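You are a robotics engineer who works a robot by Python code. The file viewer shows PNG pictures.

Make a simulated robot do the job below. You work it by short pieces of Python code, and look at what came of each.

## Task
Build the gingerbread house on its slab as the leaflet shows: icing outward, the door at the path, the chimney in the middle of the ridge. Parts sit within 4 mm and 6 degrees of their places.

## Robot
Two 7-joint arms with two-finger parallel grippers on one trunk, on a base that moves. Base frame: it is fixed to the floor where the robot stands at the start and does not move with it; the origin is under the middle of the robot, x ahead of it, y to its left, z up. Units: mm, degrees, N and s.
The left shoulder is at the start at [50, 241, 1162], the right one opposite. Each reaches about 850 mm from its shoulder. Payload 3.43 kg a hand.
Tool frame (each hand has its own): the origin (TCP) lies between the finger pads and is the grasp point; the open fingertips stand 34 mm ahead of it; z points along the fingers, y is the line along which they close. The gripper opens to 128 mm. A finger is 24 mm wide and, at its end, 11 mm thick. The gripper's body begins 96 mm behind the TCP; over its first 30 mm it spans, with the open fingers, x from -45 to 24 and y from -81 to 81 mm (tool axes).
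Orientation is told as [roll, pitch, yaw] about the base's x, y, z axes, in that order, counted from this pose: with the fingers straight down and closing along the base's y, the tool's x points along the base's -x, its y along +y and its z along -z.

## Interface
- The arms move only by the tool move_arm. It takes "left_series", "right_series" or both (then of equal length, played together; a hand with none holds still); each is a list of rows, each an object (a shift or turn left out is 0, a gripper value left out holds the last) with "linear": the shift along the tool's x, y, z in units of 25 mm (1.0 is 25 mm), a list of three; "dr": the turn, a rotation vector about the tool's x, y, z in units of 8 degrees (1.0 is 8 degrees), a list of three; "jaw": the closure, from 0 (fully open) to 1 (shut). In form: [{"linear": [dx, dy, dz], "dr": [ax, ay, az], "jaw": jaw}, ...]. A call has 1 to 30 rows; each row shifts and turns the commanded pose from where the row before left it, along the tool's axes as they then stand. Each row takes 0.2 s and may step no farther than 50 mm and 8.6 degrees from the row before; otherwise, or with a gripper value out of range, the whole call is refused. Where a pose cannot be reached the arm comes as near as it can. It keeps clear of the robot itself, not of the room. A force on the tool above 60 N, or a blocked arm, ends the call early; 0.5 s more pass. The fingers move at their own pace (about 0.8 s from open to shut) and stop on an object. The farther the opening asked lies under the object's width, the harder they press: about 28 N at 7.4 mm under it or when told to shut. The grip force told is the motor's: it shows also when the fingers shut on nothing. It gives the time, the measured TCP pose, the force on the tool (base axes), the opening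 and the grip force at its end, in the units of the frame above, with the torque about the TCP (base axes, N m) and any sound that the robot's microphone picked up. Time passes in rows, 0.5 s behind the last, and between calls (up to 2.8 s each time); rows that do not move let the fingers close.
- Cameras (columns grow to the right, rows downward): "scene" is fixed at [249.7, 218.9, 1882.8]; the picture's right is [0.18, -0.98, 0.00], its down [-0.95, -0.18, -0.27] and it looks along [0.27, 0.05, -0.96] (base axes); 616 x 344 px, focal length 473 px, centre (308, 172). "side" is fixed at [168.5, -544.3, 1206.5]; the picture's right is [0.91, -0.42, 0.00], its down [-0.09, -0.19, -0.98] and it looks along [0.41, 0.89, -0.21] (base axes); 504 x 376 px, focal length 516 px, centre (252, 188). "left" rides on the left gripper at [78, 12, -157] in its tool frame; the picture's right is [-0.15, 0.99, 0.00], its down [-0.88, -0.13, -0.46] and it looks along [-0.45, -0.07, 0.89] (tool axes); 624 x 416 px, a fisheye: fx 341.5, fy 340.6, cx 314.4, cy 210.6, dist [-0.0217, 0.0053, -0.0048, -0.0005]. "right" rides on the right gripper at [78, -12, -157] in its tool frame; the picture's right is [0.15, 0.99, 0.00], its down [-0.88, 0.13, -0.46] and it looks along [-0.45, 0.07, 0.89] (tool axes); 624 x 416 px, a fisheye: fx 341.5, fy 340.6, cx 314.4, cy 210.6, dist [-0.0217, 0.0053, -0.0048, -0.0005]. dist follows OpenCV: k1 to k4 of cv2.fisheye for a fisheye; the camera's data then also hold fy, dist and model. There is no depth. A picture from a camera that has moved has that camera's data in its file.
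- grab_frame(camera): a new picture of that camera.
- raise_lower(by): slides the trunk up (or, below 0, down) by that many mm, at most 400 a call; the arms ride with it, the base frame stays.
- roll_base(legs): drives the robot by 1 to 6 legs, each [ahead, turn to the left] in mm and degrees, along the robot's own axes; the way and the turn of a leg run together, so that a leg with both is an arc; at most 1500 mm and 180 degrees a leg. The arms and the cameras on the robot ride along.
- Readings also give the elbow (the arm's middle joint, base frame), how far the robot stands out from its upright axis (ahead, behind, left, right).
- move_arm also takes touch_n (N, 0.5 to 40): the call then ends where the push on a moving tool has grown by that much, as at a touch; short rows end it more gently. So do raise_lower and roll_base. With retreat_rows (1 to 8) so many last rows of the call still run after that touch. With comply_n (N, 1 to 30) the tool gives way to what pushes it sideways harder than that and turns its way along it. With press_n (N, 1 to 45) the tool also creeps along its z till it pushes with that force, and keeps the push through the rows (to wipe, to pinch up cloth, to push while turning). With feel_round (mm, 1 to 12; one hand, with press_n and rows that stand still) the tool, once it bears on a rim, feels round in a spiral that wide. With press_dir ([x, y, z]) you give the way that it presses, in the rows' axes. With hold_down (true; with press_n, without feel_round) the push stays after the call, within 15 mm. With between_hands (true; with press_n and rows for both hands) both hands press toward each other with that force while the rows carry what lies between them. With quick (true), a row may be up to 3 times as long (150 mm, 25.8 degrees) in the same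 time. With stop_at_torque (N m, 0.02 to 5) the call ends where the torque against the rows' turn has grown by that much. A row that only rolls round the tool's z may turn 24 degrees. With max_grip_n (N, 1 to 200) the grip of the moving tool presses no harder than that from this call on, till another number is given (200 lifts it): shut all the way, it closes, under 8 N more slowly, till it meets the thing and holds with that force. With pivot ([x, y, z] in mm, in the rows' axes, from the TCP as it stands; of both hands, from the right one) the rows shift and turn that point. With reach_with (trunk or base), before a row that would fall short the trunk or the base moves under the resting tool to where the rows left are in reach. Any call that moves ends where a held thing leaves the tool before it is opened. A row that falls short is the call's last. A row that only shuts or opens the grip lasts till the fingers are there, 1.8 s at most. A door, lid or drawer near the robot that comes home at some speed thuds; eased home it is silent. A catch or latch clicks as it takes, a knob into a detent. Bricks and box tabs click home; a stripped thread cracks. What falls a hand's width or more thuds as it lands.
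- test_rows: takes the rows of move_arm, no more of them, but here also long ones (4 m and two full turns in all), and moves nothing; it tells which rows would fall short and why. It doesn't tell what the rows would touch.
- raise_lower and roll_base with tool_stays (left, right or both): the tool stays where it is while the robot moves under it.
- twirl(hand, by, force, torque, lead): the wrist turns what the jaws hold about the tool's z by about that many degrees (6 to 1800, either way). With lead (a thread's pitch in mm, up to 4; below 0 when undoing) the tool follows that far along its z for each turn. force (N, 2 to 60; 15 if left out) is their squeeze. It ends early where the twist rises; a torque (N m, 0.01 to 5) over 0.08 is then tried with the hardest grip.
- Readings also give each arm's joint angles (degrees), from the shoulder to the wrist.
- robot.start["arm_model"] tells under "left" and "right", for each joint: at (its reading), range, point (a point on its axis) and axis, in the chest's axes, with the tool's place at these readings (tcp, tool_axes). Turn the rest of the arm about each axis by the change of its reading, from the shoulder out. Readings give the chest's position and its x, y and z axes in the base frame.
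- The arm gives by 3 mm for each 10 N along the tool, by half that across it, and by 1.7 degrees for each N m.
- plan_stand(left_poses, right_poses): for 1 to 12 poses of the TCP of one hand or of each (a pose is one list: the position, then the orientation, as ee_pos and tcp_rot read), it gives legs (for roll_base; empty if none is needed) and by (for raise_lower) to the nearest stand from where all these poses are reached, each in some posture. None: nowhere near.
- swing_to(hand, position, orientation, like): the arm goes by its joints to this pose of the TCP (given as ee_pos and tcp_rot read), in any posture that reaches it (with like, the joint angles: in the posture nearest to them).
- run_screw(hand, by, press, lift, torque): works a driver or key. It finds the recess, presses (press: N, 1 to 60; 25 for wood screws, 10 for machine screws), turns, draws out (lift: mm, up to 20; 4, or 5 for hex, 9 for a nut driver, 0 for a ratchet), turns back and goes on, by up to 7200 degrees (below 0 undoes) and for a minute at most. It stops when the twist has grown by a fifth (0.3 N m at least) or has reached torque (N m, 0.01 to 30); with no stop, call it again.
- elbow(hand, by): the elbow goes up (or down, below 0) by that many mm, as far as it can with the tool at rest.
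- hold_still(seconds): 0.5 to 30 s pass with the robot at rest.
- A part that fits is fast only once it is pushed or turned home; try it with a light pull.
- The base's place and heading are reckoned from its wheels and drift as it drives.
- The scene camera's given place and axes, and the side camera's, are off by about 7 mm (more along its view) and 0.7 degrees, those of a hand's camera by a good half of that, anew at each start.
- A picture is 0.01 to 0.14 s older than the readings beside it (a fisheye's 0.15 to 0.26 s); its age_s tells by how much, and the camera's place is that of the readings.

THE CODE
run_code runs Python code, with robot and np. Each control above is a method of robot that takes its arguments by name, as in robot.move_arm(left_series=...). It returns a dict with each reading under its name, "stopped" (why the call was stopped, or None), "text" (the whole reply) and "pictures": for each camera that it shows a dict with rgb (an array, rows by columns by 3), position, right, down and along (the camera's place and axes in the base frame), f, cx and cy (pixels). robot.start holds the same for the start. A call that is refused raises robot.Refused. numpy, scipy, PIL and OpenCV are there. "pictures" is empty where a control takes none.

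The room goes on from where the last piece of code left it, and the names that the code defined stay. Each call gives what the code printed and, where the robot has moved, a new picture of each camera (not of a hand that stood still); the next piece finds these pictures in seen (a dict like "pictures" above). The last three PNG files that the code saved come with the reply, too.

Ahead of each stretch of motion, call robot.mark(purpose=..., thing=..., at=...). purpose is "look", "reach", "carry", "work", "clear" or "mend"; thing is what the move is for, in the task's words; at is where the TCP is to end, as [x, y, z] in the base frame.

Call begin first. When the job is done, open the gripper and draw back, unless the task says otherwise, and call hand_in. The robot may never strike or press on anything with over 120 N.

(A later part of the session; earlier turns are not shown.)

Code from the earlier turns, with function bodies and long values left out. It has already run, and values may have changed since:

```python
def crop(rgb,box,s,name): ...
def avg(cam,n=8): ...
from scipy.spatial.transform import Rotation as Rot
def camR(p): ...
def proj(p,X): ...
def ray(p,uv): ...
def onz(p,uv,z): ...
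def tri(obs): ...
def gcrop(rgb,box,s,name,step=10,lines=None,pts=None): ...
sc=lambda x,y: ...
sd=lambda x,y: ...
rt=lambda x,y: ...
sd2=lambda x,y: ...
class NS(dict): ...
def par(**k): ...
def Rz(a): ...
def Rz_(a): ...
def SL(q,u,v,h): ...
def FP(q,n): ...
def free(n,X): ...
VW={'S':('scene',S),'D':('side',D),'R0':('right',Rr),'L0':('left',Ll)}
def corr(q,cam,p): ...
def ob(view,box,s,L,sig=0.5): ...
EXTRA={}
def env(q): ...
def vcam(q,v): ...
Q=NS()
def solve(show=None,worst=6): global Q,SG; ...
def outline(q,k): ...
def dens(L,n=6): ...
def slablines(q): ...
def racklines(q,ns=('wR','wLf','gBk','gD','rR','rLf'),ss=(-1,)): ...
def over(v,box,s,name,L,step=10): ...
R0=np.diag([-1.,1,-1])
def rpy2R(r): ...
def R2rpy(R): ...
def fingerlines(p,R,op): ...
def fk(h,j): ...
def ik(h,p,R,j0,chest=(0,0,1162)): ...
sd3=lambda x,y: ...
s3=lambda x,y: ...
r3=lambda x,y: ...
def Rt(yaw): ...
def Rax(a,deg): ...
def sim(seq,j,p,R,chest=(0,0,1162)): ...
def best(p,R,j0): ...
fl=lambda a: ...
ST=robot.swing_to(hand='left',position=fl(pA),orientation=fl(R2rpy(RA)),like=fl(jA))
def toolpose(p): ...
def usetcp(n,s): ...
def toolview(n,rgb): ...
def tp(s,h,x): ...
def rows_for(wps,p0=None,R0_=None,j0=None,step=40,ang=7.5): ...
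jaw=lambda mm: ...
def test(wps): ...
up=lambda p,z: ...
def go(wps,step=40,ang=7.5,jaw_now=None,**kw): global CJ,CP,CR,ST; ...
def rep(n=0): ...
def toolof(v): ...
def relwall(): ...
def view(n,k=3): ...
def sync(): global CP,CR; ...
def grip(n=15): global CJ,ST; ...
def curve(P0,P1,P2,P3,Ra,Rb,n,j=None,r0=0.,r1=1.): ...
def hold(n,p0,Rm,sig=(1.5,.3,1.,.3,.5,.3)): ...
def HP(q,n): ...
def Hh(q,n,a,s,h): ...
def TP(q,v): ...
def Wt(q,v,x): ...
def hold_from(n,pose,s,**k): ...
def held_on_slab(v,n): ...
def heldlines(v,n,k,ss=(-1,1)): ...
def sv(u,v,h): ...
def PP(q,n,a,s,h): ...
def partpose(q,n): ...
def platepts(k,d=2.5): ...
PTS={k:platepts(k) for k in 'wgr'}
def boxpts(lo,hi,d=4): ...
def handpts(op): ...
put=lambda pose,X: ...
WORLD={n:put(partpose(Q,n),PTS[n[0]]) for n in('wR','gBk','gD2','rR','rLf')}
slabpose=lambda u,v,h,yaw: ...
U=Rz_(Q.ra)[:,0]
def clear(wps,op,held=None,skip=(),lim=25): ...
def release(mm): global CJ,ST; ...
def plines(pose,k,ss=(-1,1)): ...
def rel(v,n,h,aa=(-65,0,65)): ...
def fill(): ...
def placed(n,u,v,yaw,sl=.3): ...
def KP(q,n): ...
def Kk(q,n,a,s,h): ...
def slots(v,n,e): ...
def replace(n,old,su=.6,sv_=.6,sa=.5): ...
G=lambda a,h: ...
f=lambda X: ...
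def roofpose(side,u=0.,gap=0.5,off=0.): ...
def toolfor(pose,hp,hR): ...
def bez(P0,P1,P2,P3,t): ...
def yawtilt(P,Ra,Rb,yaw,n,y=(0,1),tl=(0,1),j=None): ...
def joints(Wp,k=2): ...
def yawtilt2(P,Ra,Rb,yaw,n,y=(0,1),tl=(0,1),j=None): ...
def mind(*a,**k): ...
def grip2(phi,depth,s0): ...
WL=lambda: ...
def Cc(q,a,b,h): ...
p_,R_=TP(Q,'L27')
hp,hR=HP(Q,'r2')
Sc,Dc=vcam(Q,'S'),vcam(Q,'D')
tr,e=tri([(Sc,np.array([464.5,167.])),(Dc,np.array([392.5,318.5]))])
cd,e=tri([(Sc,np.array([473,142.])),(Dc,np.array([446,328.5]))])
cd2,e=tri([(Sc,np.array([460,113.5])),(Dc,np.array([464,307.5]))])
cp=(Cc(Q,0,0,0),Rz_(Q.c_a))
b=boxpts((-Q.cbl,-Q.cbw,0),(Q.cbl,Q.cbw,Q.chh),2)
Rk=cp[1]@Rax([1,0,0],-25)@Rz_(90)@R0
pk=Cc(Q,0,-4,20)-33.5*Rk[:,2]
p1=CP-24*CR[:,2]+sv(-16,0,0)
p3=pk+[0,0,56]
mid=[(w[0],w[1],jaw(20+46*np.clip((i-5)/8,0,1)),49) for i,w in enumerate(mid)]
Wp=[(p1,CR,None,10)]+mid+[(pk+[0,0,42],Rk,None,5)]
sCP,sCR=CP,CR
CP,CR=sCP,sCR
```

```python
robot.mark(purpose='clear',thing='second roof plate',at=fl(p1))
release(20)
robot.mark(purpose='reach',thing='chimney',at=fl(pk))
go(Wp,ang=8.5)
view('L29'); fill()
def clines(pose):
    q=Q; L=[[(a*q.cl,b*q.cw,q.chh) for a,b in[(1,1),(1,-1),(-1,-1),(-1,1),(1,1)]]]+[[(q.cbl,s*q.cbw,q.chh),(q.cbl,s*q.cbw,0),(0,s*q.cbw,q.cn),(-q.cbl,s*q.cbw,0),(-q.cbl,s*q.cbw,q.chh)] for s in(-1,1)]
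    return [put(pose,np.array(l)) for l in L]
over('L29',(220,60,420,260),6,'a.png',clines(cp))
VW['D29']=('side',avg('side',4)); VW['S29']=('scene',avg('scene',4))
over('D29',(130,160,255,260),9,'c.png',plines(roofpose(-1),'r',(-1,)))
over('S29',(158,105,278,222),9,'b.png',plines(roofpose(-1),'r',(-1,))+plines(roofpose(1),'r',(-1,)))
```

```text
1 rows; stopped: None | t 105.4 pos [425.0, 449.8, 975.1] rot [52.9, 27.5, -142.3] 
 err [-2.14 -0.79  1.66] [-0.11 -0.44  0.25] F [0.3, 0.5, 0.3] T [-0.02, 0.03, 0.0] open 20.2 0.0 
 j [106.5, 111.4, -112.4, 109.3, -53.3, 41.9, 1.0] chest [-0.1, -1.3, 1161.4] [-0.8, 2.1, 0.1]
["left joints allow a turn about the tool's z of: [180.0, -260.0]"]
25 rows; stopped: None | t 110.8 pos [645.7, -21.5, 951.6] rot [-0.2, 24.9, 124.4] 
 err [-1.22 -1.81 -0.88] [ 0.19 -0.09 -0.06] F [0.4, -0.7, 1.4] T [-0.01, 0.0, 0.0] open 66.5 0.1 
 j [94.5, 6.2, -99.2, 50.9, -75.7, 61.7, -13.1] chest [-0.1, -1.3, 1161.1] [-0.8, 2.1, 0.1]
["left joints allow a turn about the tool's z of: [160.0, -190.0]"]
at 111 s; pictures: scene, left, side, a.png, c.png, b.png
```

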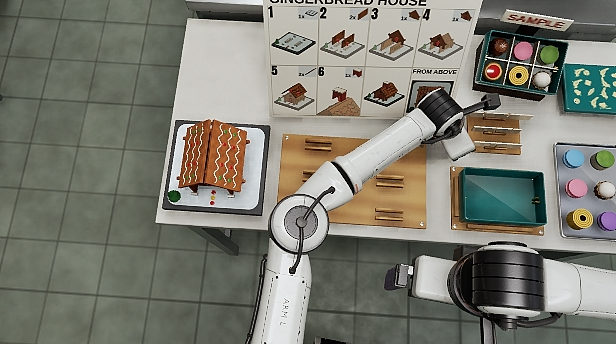

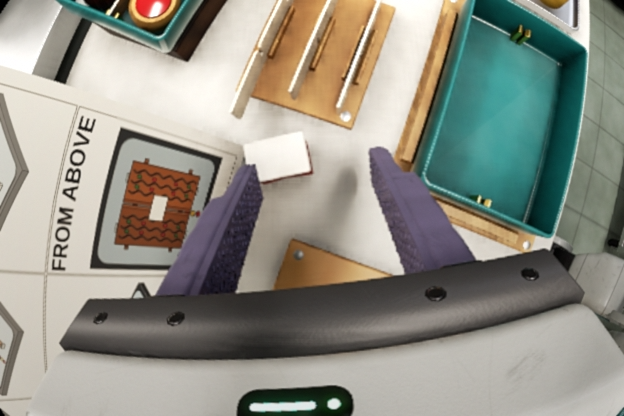

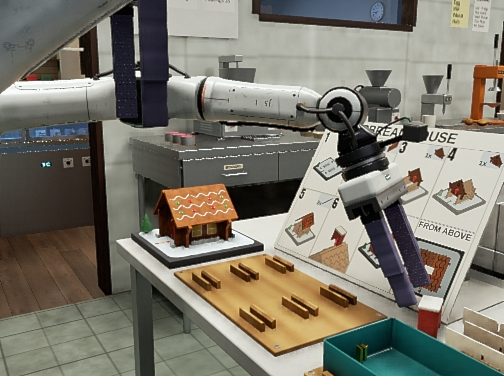

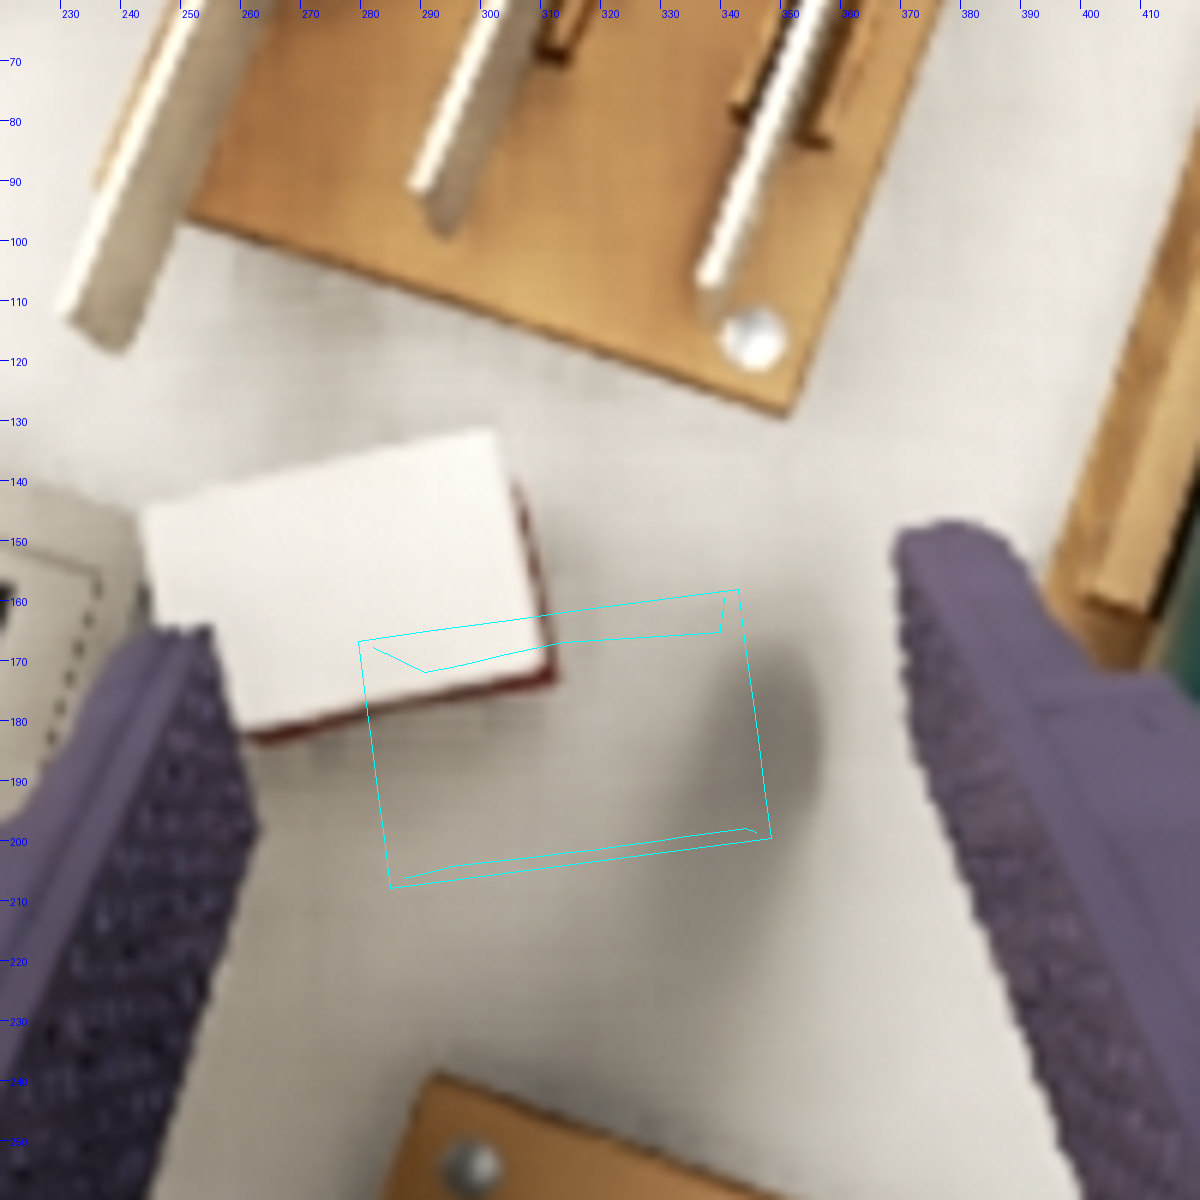

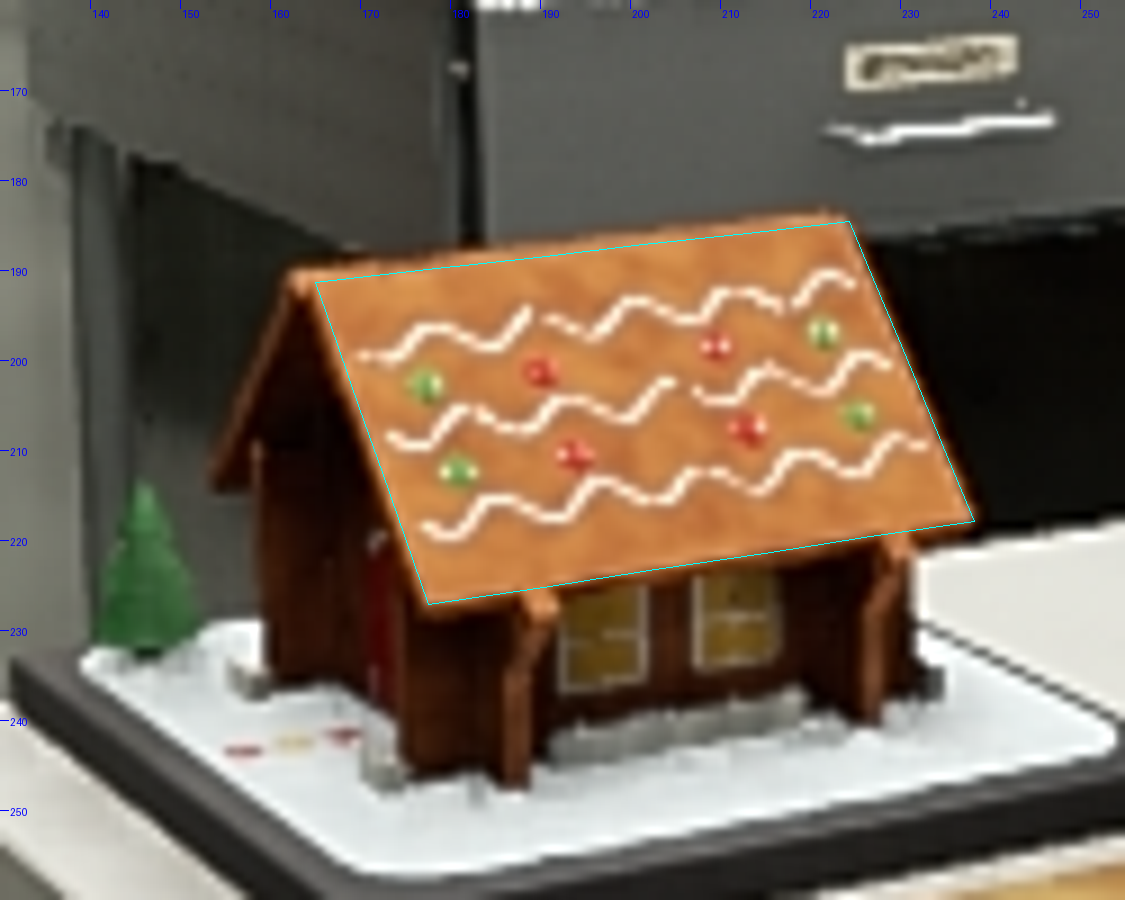

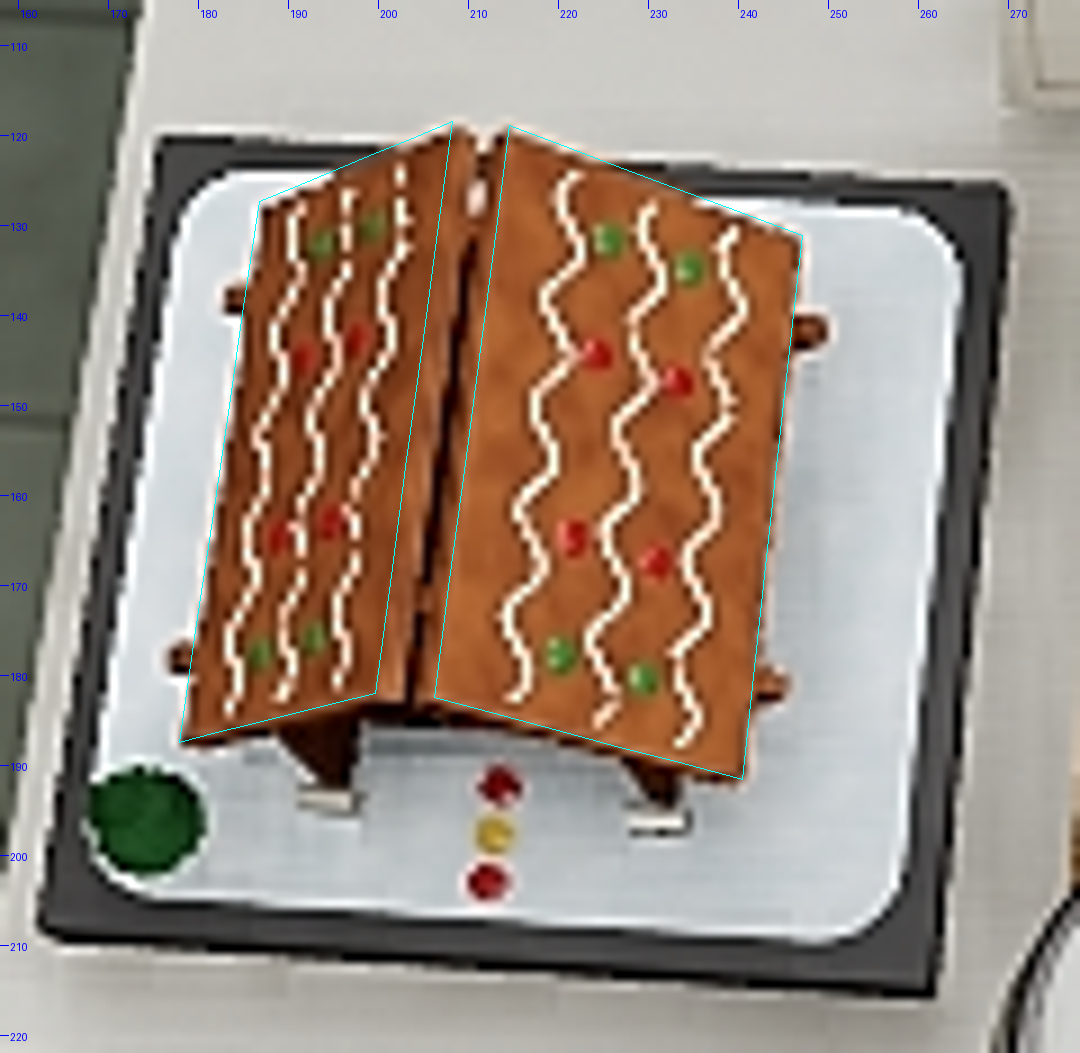

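```python
par(e_x=682,e_y=-29,e_a=(36,8))
def Ce(q,a,b,h): return np.array([q.e_x,q.e_y,q.zt])+Rz_(q.e_a)@np.array([a,b,h])
EXTRA['E']=Ce
ob('L29',(220,60),6,[("E(cl,-cw,chh)",139,510),("E(-cl,-cw,chh)",494,427),("E(-cl,cw,chh)",537,664),("E(-cbl,cbw,0)",561,686),("F('sFR')",471,1167)],.6)
solve(['e_','c','L29'],3)
ep=(Ce(Q,0,0,0),Rz_(Q.e_a))
over('L29',(220,60,420,260),5,'a.png',clines(ep))
over('D29',(370,250,504,376),8,'b.png',clines(ep)+clines(cp))
a=VW['D27'][1]['rgb'].astype(int); b=VW['D29'][1]['rgb'].astype(int); c=VW['S27'][1]['rgb'].astype(int); d=VW['S29'][1]['rgb'].astype(int)
im=np.zeros((376,1120,3),np.uint8); im[:,:504]=np.clip(abs(a-b)*3,0,255); im[:344,504:]=np.clip(abs(c-d)*3,0,255); crop(im,(0,0,1120,376),1.4,'c.png')
for w in Wp[-5:]:
    X=put(w[:2],handpts(66)); print(w[0].round(0),'lowest',X[:,2].min().round(1),'chimney top',round(Q.zt+Q.chh,1))
```

```text
rms {'S': 0.24, 'D': 0.32, 'R0': 0.39, 'L0': 0.28, 'L1': 0.33, 'T': 0.46, 'L2': 0.28, 'L4': 0.44, 'L6': 0.46, 'L8': 0.5, 'L9': 0.26, 'L10': 0.24, 'L11': 0.29, 'L13': 0.35, 'L14': 0.31, 'L15': 0.36, 'L17': 0.3, 'L18': 0.24, 'L19': 0.33, 'L21': 0.25, 'L22': 0.28, 'L23': 0.2, 'L26': 0.36, 'L27': 0.31, 'L29': 0.35}
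   L8 B(rl,-ry+rg,rh) [ 1.   -1.67]
   L8 B(-rl,-ry+rg,rh) [ 0.61 -1.84]
   L4 P('wR',wL,-1,0) [-1.4  -0.87]
c_x=652.75±0.51; c_y=-28.31±0.50; c_a=34.50±0.57; cl=20.52±0.21; cw=13.50±0.19; chh=43.34±0.64; cbl=19.42±0.30; cbw=12.89±0.35; cn=16.79±1.27; L29_e0=-0.01±0.56; L29_e1=0.58±0.61; L29_e2=0.23±0.69; L29_e3=0.06±0.10; L29_e4=-0.02±0.09; L29_e5=0.00±0.10; e_x=682.96±0.66; e_y=-31.15±0.65; e_a=38.42±0.63
[602.  45. 987.] lowest 947.3 chimney top 903.4
[619.  20. 981.] lowest 942.7 chimney top 903.4
[634.  -2. 974.] lowest 937.1 chimney top 903.4
[647. -20. 966.] lowest 930.6 chimney top 903.4
[647. -20. 952.] lowest 916.6 chimney top 903.4
at 111 s; pictures: a.png, b.png, c.png
```

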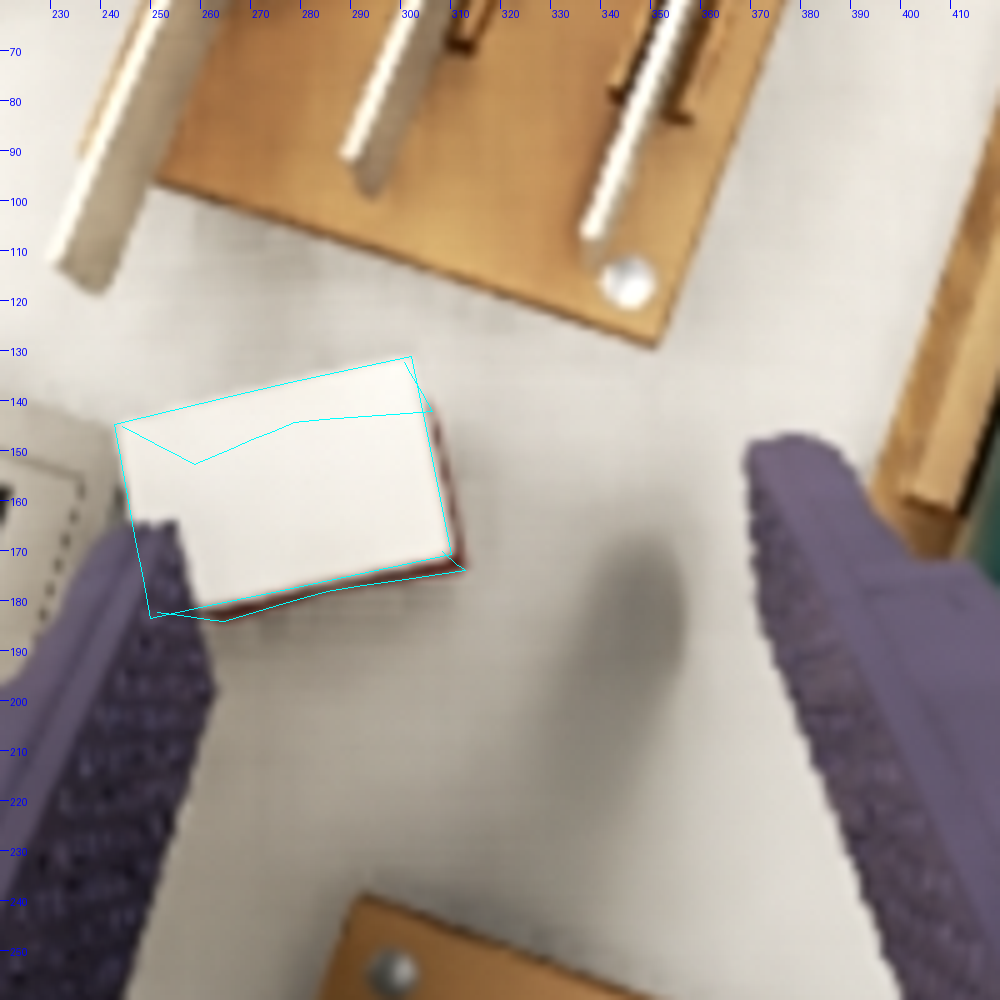

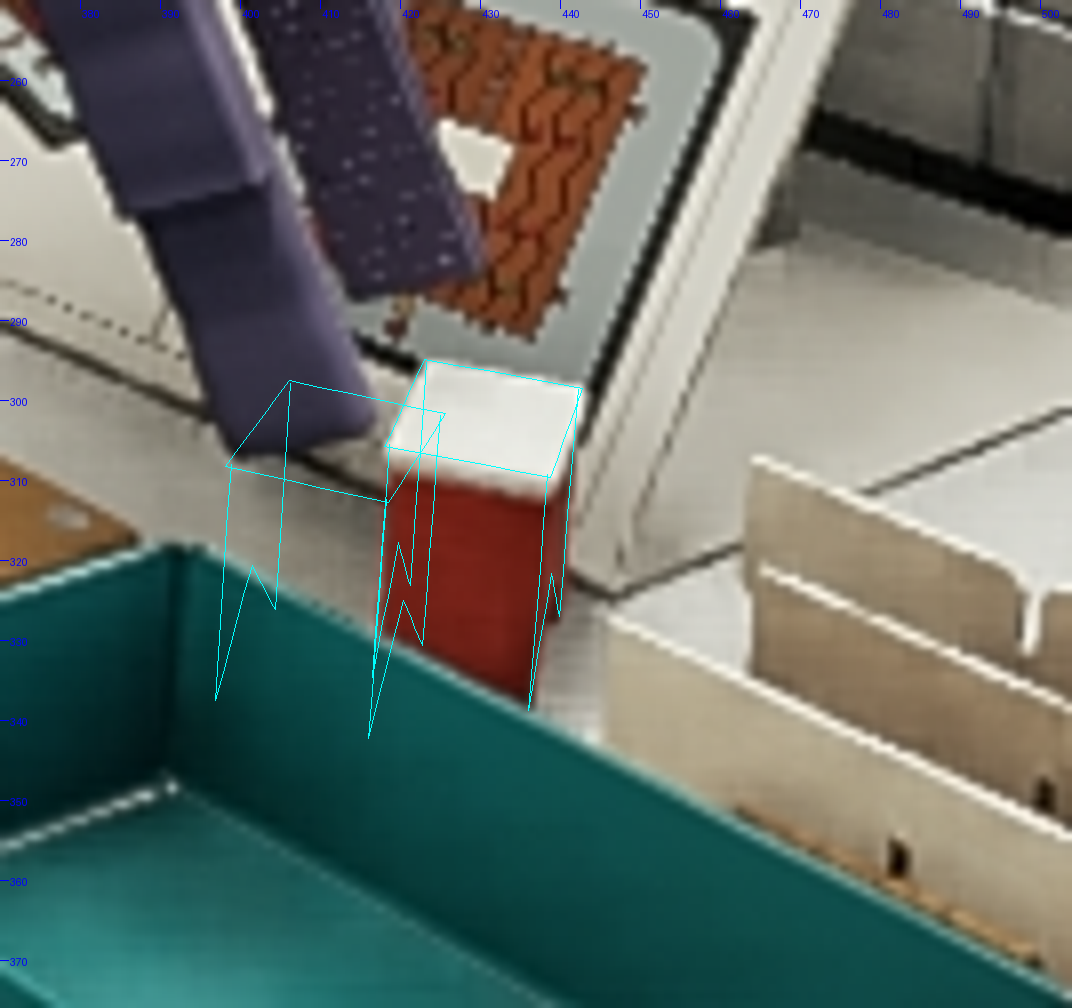

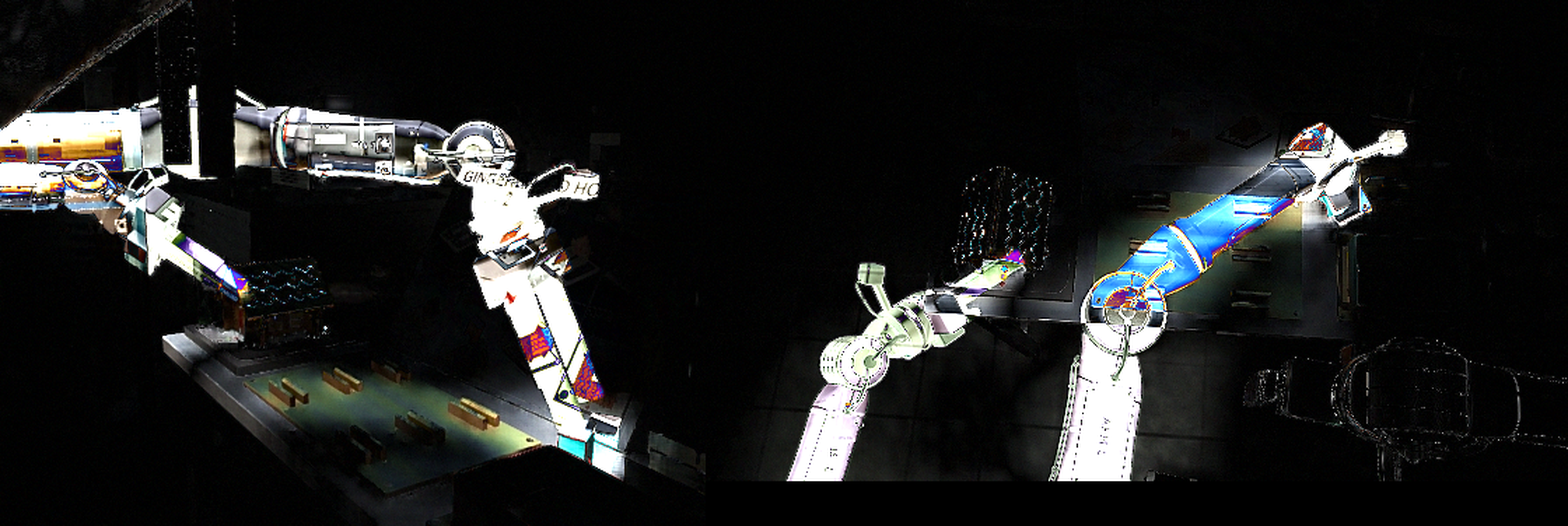

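```python
Lc=vcam(Q,'L29'); Dc=vcam(Q,'D29'); Sc=vcam(Q,'S')
gcrop(VW['L29'][1]['rgb'],(60,100,290,300),6,'a.png')
print(onz(Dc,(370+612/8,250+598/8),Q.zt),onz(Dc,(370+0/8,250+325/8),Q.zt))
L19=vcam(Q,'L19'); gcrop(VW['L19'][1]['rgb'],(30,0,260,240),5,'b.png')
```

```text
[720.09 -27.74 860.04] [695.92 118.76 860.04]
at 111 s; pictures: a.png, b.png
```

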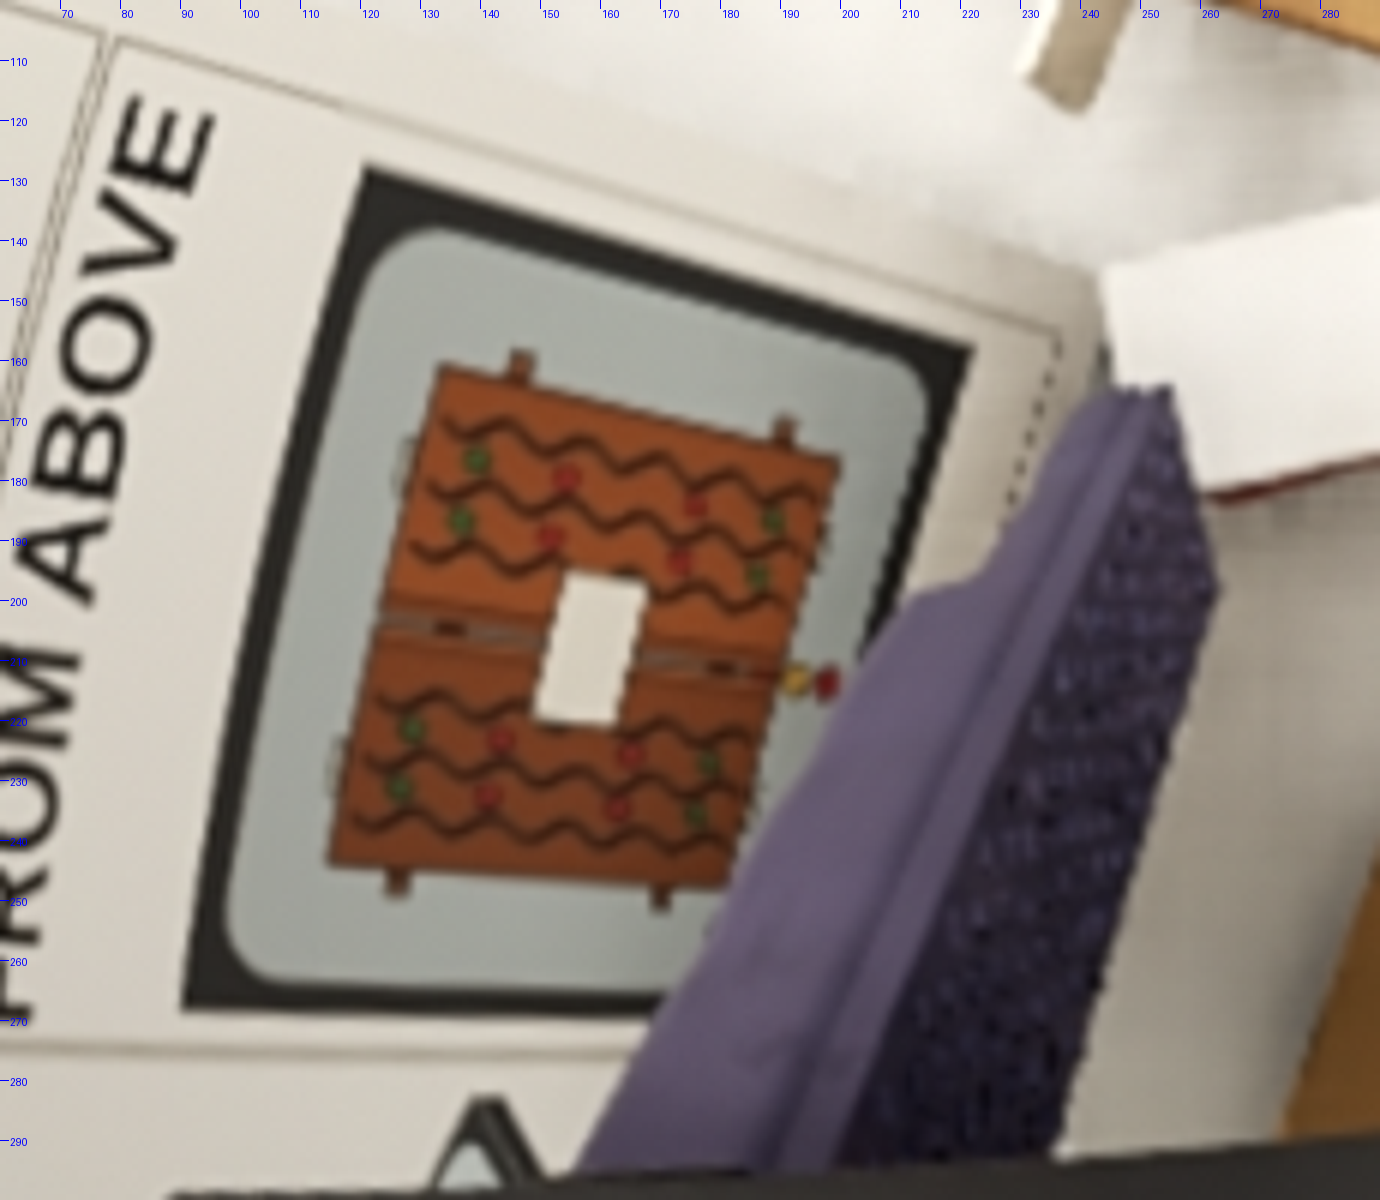

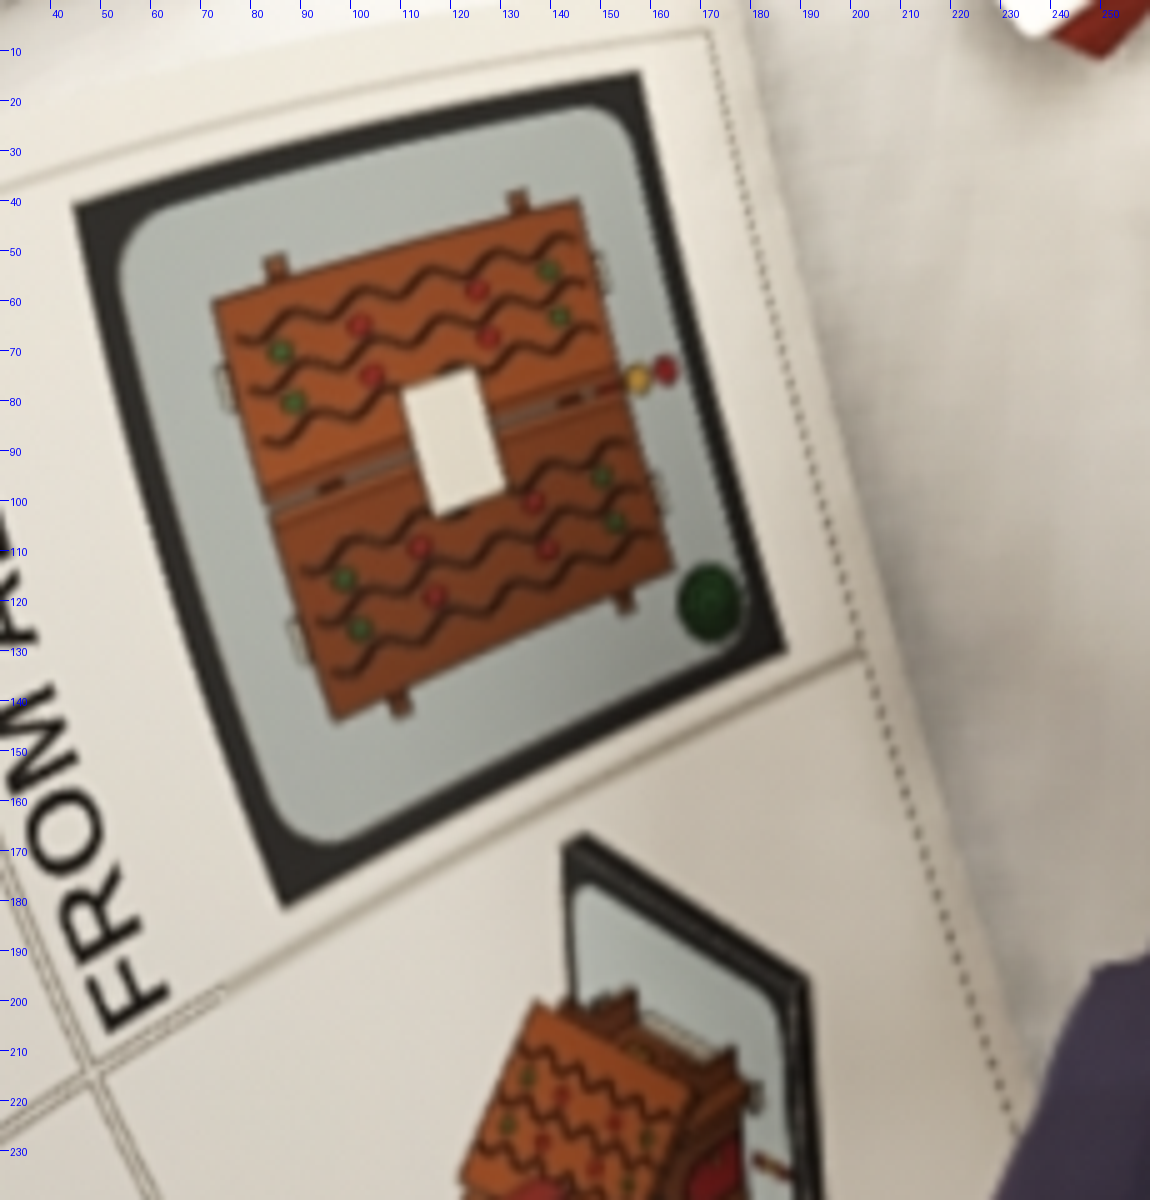

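```python
a29=lambda x,y:np.array([60+x/6,100+y/6]); a19=lambda x,y:np.array([30+x/5,y/5])
X=[]
for o in[[(Lc,a29(365,160)),(L19,a19(72,205)),(Dc,sd3(1108,820))],[(Lc,a29(977,346)),(L19,a19(640,70)),(Dc,sd3(977,1146))],[(Lc,a29(179,1011)),(L19,a19(283,911)),(Dc,sd3(815,730))],[(L19,a19(790,651)),(Dc,sd3(688,1024))]]:
    x,e=tri(o); X.append(x); print(x,e)
X=np.array(X); nl=np.linalg.svd(X-X.mean(0))[2][2]; nl*=-np.sign(nl[0]); print(nl)
e1=np.cross(nl,[0,0,1.]); e1/=np.linalg.norm(e1); e1*=np.sign(e1[1]); e2=np.cross(nl,e1); e2*=np.sign(e2[2])
Lf=np.array([X[1]+a*e1+b*e2 for a in np.arange(-16,410,3) for b in np.arange(-30,320,3)]); WORLD['leaflet']=Lf[Lf[:,2]>Q.zt]
WORLD['cards']=np.r_[put((up(cd,Q.zt),Rz_(Q.ra)),boxpts((0,-110,0),(60,0,35),3)),put((up(cd2,Q.zt),Rz_(Q.ra)),boxpts((0,-150,0),(3,0,35),3))]
WORLD['chim']=put(ep,PTS['c'])
for th,b,h,op in[(28,-4,20,58),(28,-3,25,56),(30,-3,27,54)]:
    Rk=ep[1]@Rax([1,0,0],-th)@Rz_(90)@R0; pk=Ce(Q,0,b,h)-33.5*Rk[:,2]
    Wp=[(pk+[0,0,36],Rk,None,8),(pk+[0,0,6],Rk,None,6),(pk,Rk,None,2)]
    mind(Wp,op,lim=50); print(robot.test_rows(left_series=rows_for(Wp))['text']); joints(Wp)
```

```text
[766.02  -6.86 957.52] [array([0.1, 1. ]), array([-1. , -0.5]), array([-0.1,  0.2])]
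[723.94 -13.75 882.3 ] [array([-0.1,  0.2]), array([-0.6, -0.5]), array([-0.3,  0.1])]
[751.95  81.74 957.55] [array([ 0.2, -0.4]), array([-1.1,  0.1]), array([-0.5,  0.1])]
[709.11  74.9  883.16] [array([-0.5, -0.3]), array([-0.3,  0. ])]
[-0.86 -0.14  0.5 ]
rows 12 clearances {'chim': (8.2, np.float64(3.0)), 'leaflet': (2.6, np.float64(3.0)), 'tray': (32.7, np.float64(0.2)), 'cards': (12.3, np.float64(1.8))}
every row is in reach
[ 92.   3. -98.  42. -75.  59. -15.] 0.0 [ 361.  236. 1171.] [ 607.   65. 1154.]
[ 89.   2. -99.  41. -76.  56. -16.] 0.0 [ 360.  234. 1152.] [ 607.   65. 1118.]
rows 12 clearances {'chim': (7.2, np.float64(3.0)), 'leaflet': (6.1, np.float64(3.0)), 'tray': (33.8, np.float64(0.2)), 'cards': (13.7, np.float64(3.0))}
every row is in reach
[ 93.   3. -98.  42. -75.  59. -15.] 0.0 [ 360.  238. 1174.] [ 606.   66. 1159.]
[ 89.   3. -99.  42. -76.  56. -16.] 0.0 [ 361.  236. 1155.] [ 606.   66. 1123.]
rows 12 clearances {'chim': (6.2, np.float64(3.0)), 'leaflet': (8.2, np.float64(3.0)), 'tray': (34.8, np.float64(0.2)), 'cards': (14.3, np.float64(2.5))}
every row is in reach
[ 93.   6. -98.  46. -76.  57. -13.] 0.0 [ 360.  251. 1174.] [ 601.   72. 1156.]
[ 89.   5. -99.  46. -77.  54. -14.] 0.0 [ 361.  249. 1155.] [ 601.   72. 1120.]
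at 111 s; pictures: scene, side
```

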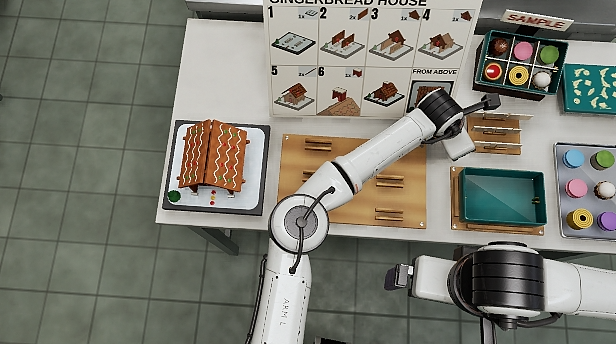

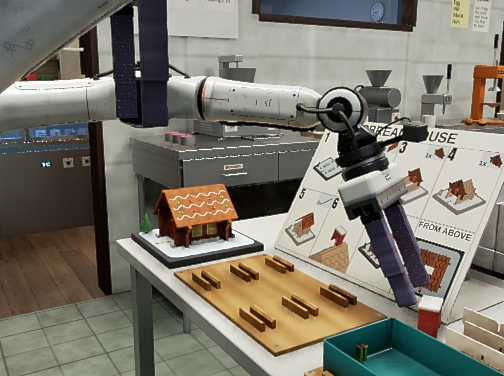

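```python
robot.mark(purpose='reach',thing='chimney',at=fl(pk))
go(Wp,jaw_now=jaw(54),touch_n=4)
view('L30'); fill()
p,R=TP(Q,'L30'); print(R.T@(Ce(Q,0,0,35)-p))
over('L30',(220,60,420,260),6,'a.png',clines(ep))
VW['D30']=('side',avg('side',4)); over('D30',(370,250,504,376),8,'b.png',clines(ep))
```

```text
12 rows; stopped: None | t 114.1 pos [673.3, -21.6, 916.7] rot [-0.2, 30.1, 128.0] 
 err [-1.11 -1.23  0.65] [ 0.03 -0.2  -0.32] F [-0.6, 0.2, 0.4] T [-0.03, 0.01, 0.01] open 54.5 0.1 
 j [89.2, 5.2, -98.8, 45.7, -77.3, 53.8, -14.3] chest [-0.0, -1.3, 1161.1] [-0.8, 2.1, 0.1]
["left joints allow a turn about the tool's z of: [150.0, -190.0]"]
[ 0.79 -1.64 25.5 ]
at 114 s; pictures: scene, left, side, a.png, b.png
```

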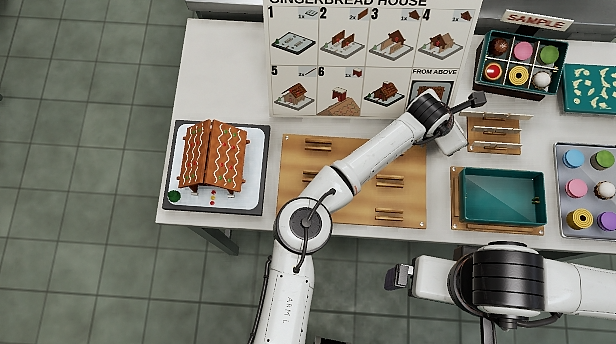

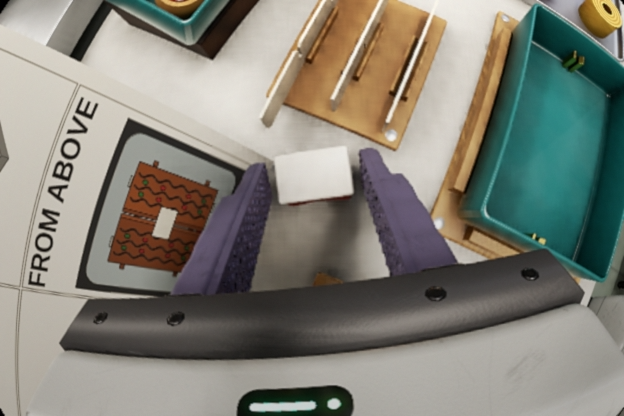

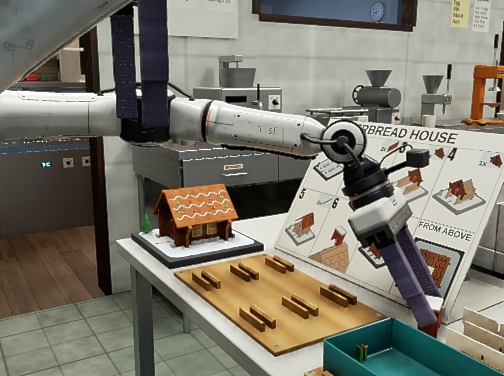

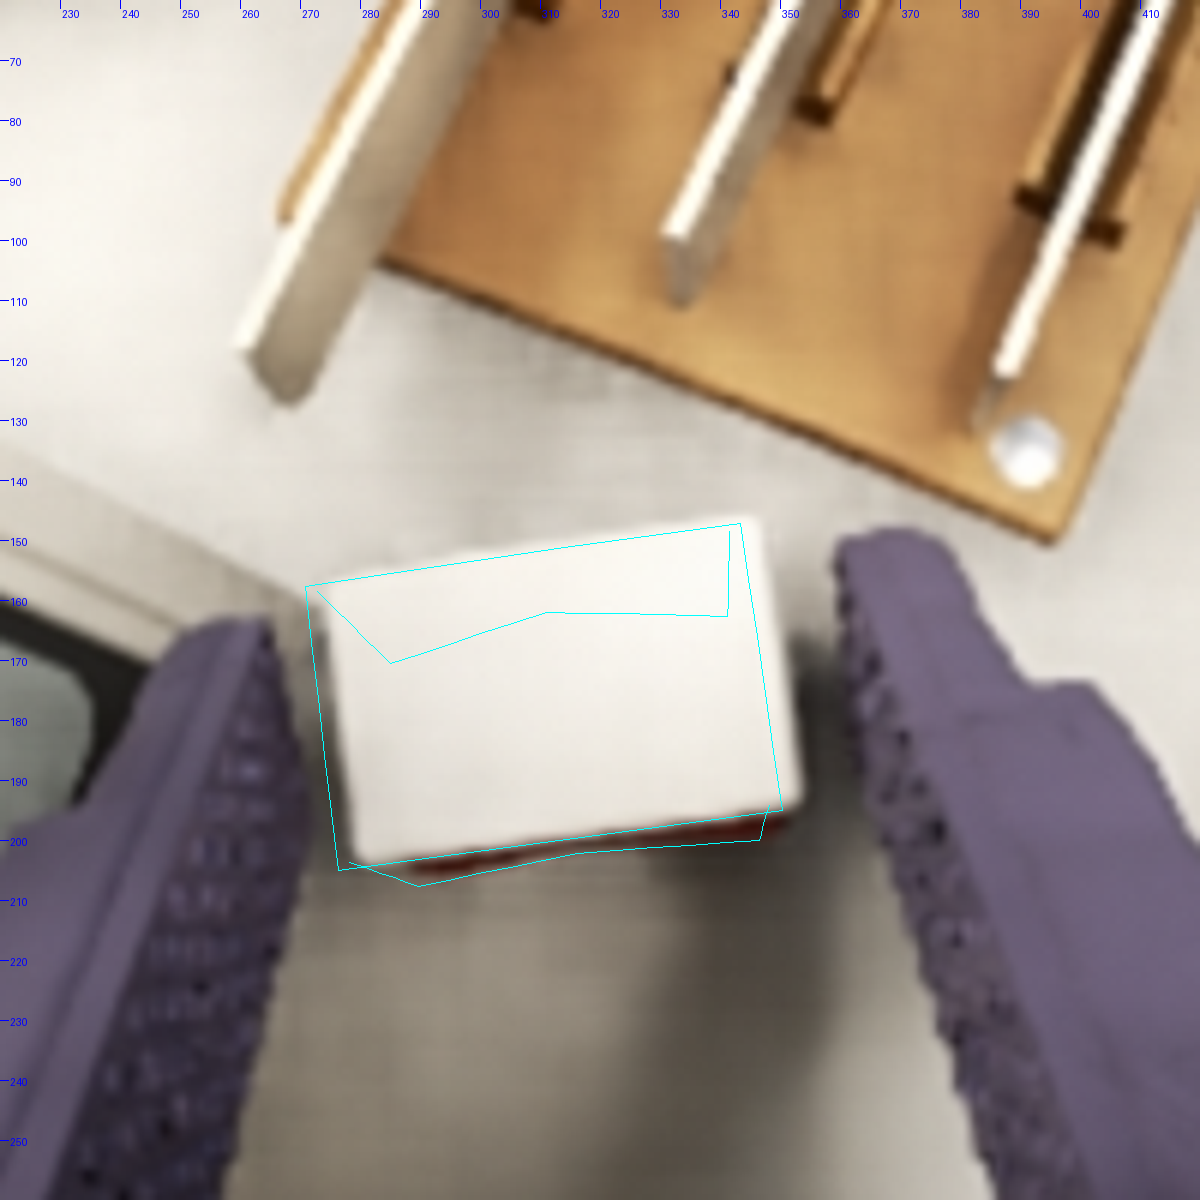

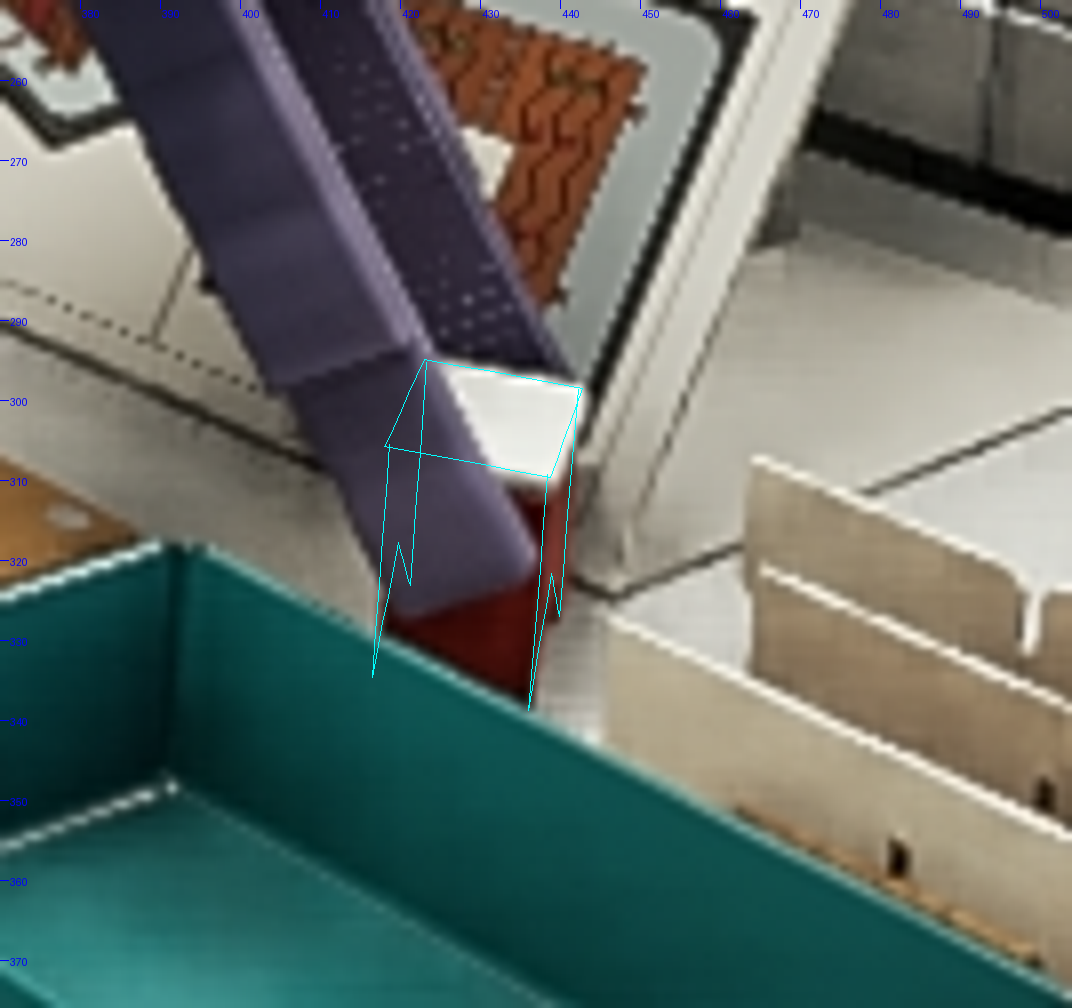

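```python
ob('L30',(220,60),6,[("E(cl,-cw,chh)",321,576),("E(-cl,-cw,chh)",759,514),("E(-cl,cw,chh)",803,802),("E(cl,cw,chh)",355,864)],.6)
grip(12); view('L31')
R=rpy2R(ST['left_tcp_rot']); p=R.T@(ep[0]-ST['left_ee_pos']); Rm=R.T@ep[1]; Rm=Rot.from_rotvec(np.cross(Rm[:,0],[0,np.sign(Rm[1,0]),0])).as_matrix()@Rm; p[1]=0
hold('ch',p,Rm,sig=(1.2,.4,1.2,.5,2.,.5)); fill()
def Hc(q,a,b,h):
    p,R=HP(q,'ch'); return p+R@np.array([a,b,h])
EXTRA['HC']=Hc
pp,Rp=toolfor(slabpose(0,-.8,97.5,90),*HP(Q,'ch'))
p1=CP+[-6,0,24]; p3=pp+[0,0,36]
Wp=[(p1,CR,None,8)]+curve(p1,p1+[-40,5,110],p3+sv(0,-30,80),p3,CR,Rp,19,r0=.12,r1=.85)+[(pp+[0,0,18],Rp,None,4)]
mind(Wp,40,('ch','c'),skip=('chim',),lim=60); mind(Wp[:-1],40,('ch','c'),skip=('chim',),lim=60); print(robot.test_rows(left_series=rows_for(Wp,ang=8.5))['text']); joints(Wp,3)
```

```text
1 rows; stopped: None | t 115.4 pos [673.2, -21.7, 916.7] rot [-0.1, 30.1, 128.0] 
 err [-1.21 -1.33  0.65] [-0.03 -0.13 -0.37] F [-0.1, 0.2, 0.7] T [0.03, 0.01, -0.02] open 41.4 11.1 
 j [89.2, 5.1, -98.8, 45.7, -77.3, 53.8, -14.3] chest [-0.1, -1.3, 1161.1] [-0.8, 2.1, 0.1]
["left joints allow a turn about the tool's z of: [150.0, -190.0]"]
rows 28 clearances {'leaflet': (10.1, np.float64(0.2)), 'tray': (51.2, np.float64(0.2)), 'cards': (18.3, np.float64(0.2)), 'roof2': (12.2, np.float64(21.0)), 'roof1': (12.2, np.float64(21.0)), 'back': (34.5, np.float64(21.0)), 'front': (34.5, np.float64(21.0)), 'wall1': (58.3, np.float64(21.0)), 'wall2': (58.8, np.float64(21.0))}
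rows 23 clearances {'leaflet': (10.1, np.float64(0.2)), 'tray': (51.2, np.float64(0.2)), 'cards': (18.3, np.float64(0.2)), 'roof2': (26.6, np.float64(20.0)), 'roof1': (26.7, np.float64(20.0)), 'back': (43.8, np.float64(20.0)), 'front': (44.2, np.float64(20.0))}
every row is in reach
[ 92.   7. -99.  49. -77.  55. -11.] 0.0 [ 360.  258. 1169.] [ 595.   72. 1144.]
[  99.   16. -100.   65.  -79.   57.   -1.] 0.0 [ 350.  310. 1206.] [ 565.  101. 1195.]
[ 108.   31. -103.   85.  -84.   60.   18.] 0.0 [ 313.  385. 1242.] [ 515.  161. 1239.]
[ 116.   48. -104.   98.  -86.   66.   28.] 0.0 [ 253.  457. 1254.] [ 465.  245. 1274.]
[ 122.   63. -105.  104.  -88.   73.   31.] 0.0 [ 187.  509. 1241.] [ 423.  331. 1295.]
[ 125.   74. -106.  105.  -92.   80.   32.] 0.0 [ 137.  534. 1217.] [ 393.  401. 1299.]
[ 125.   81. -107.  104.  -95.   80.   29.] 0.0 [ 107.  545. 1195.] [ 379.  451. 1281.]
[ 123.   84. -109.  105.  -97.   76.   28.] 0.0 [  98.  547. 1185.] [ 377.  459. 1252.]
at 115 s; pictures: scene, left, side
```

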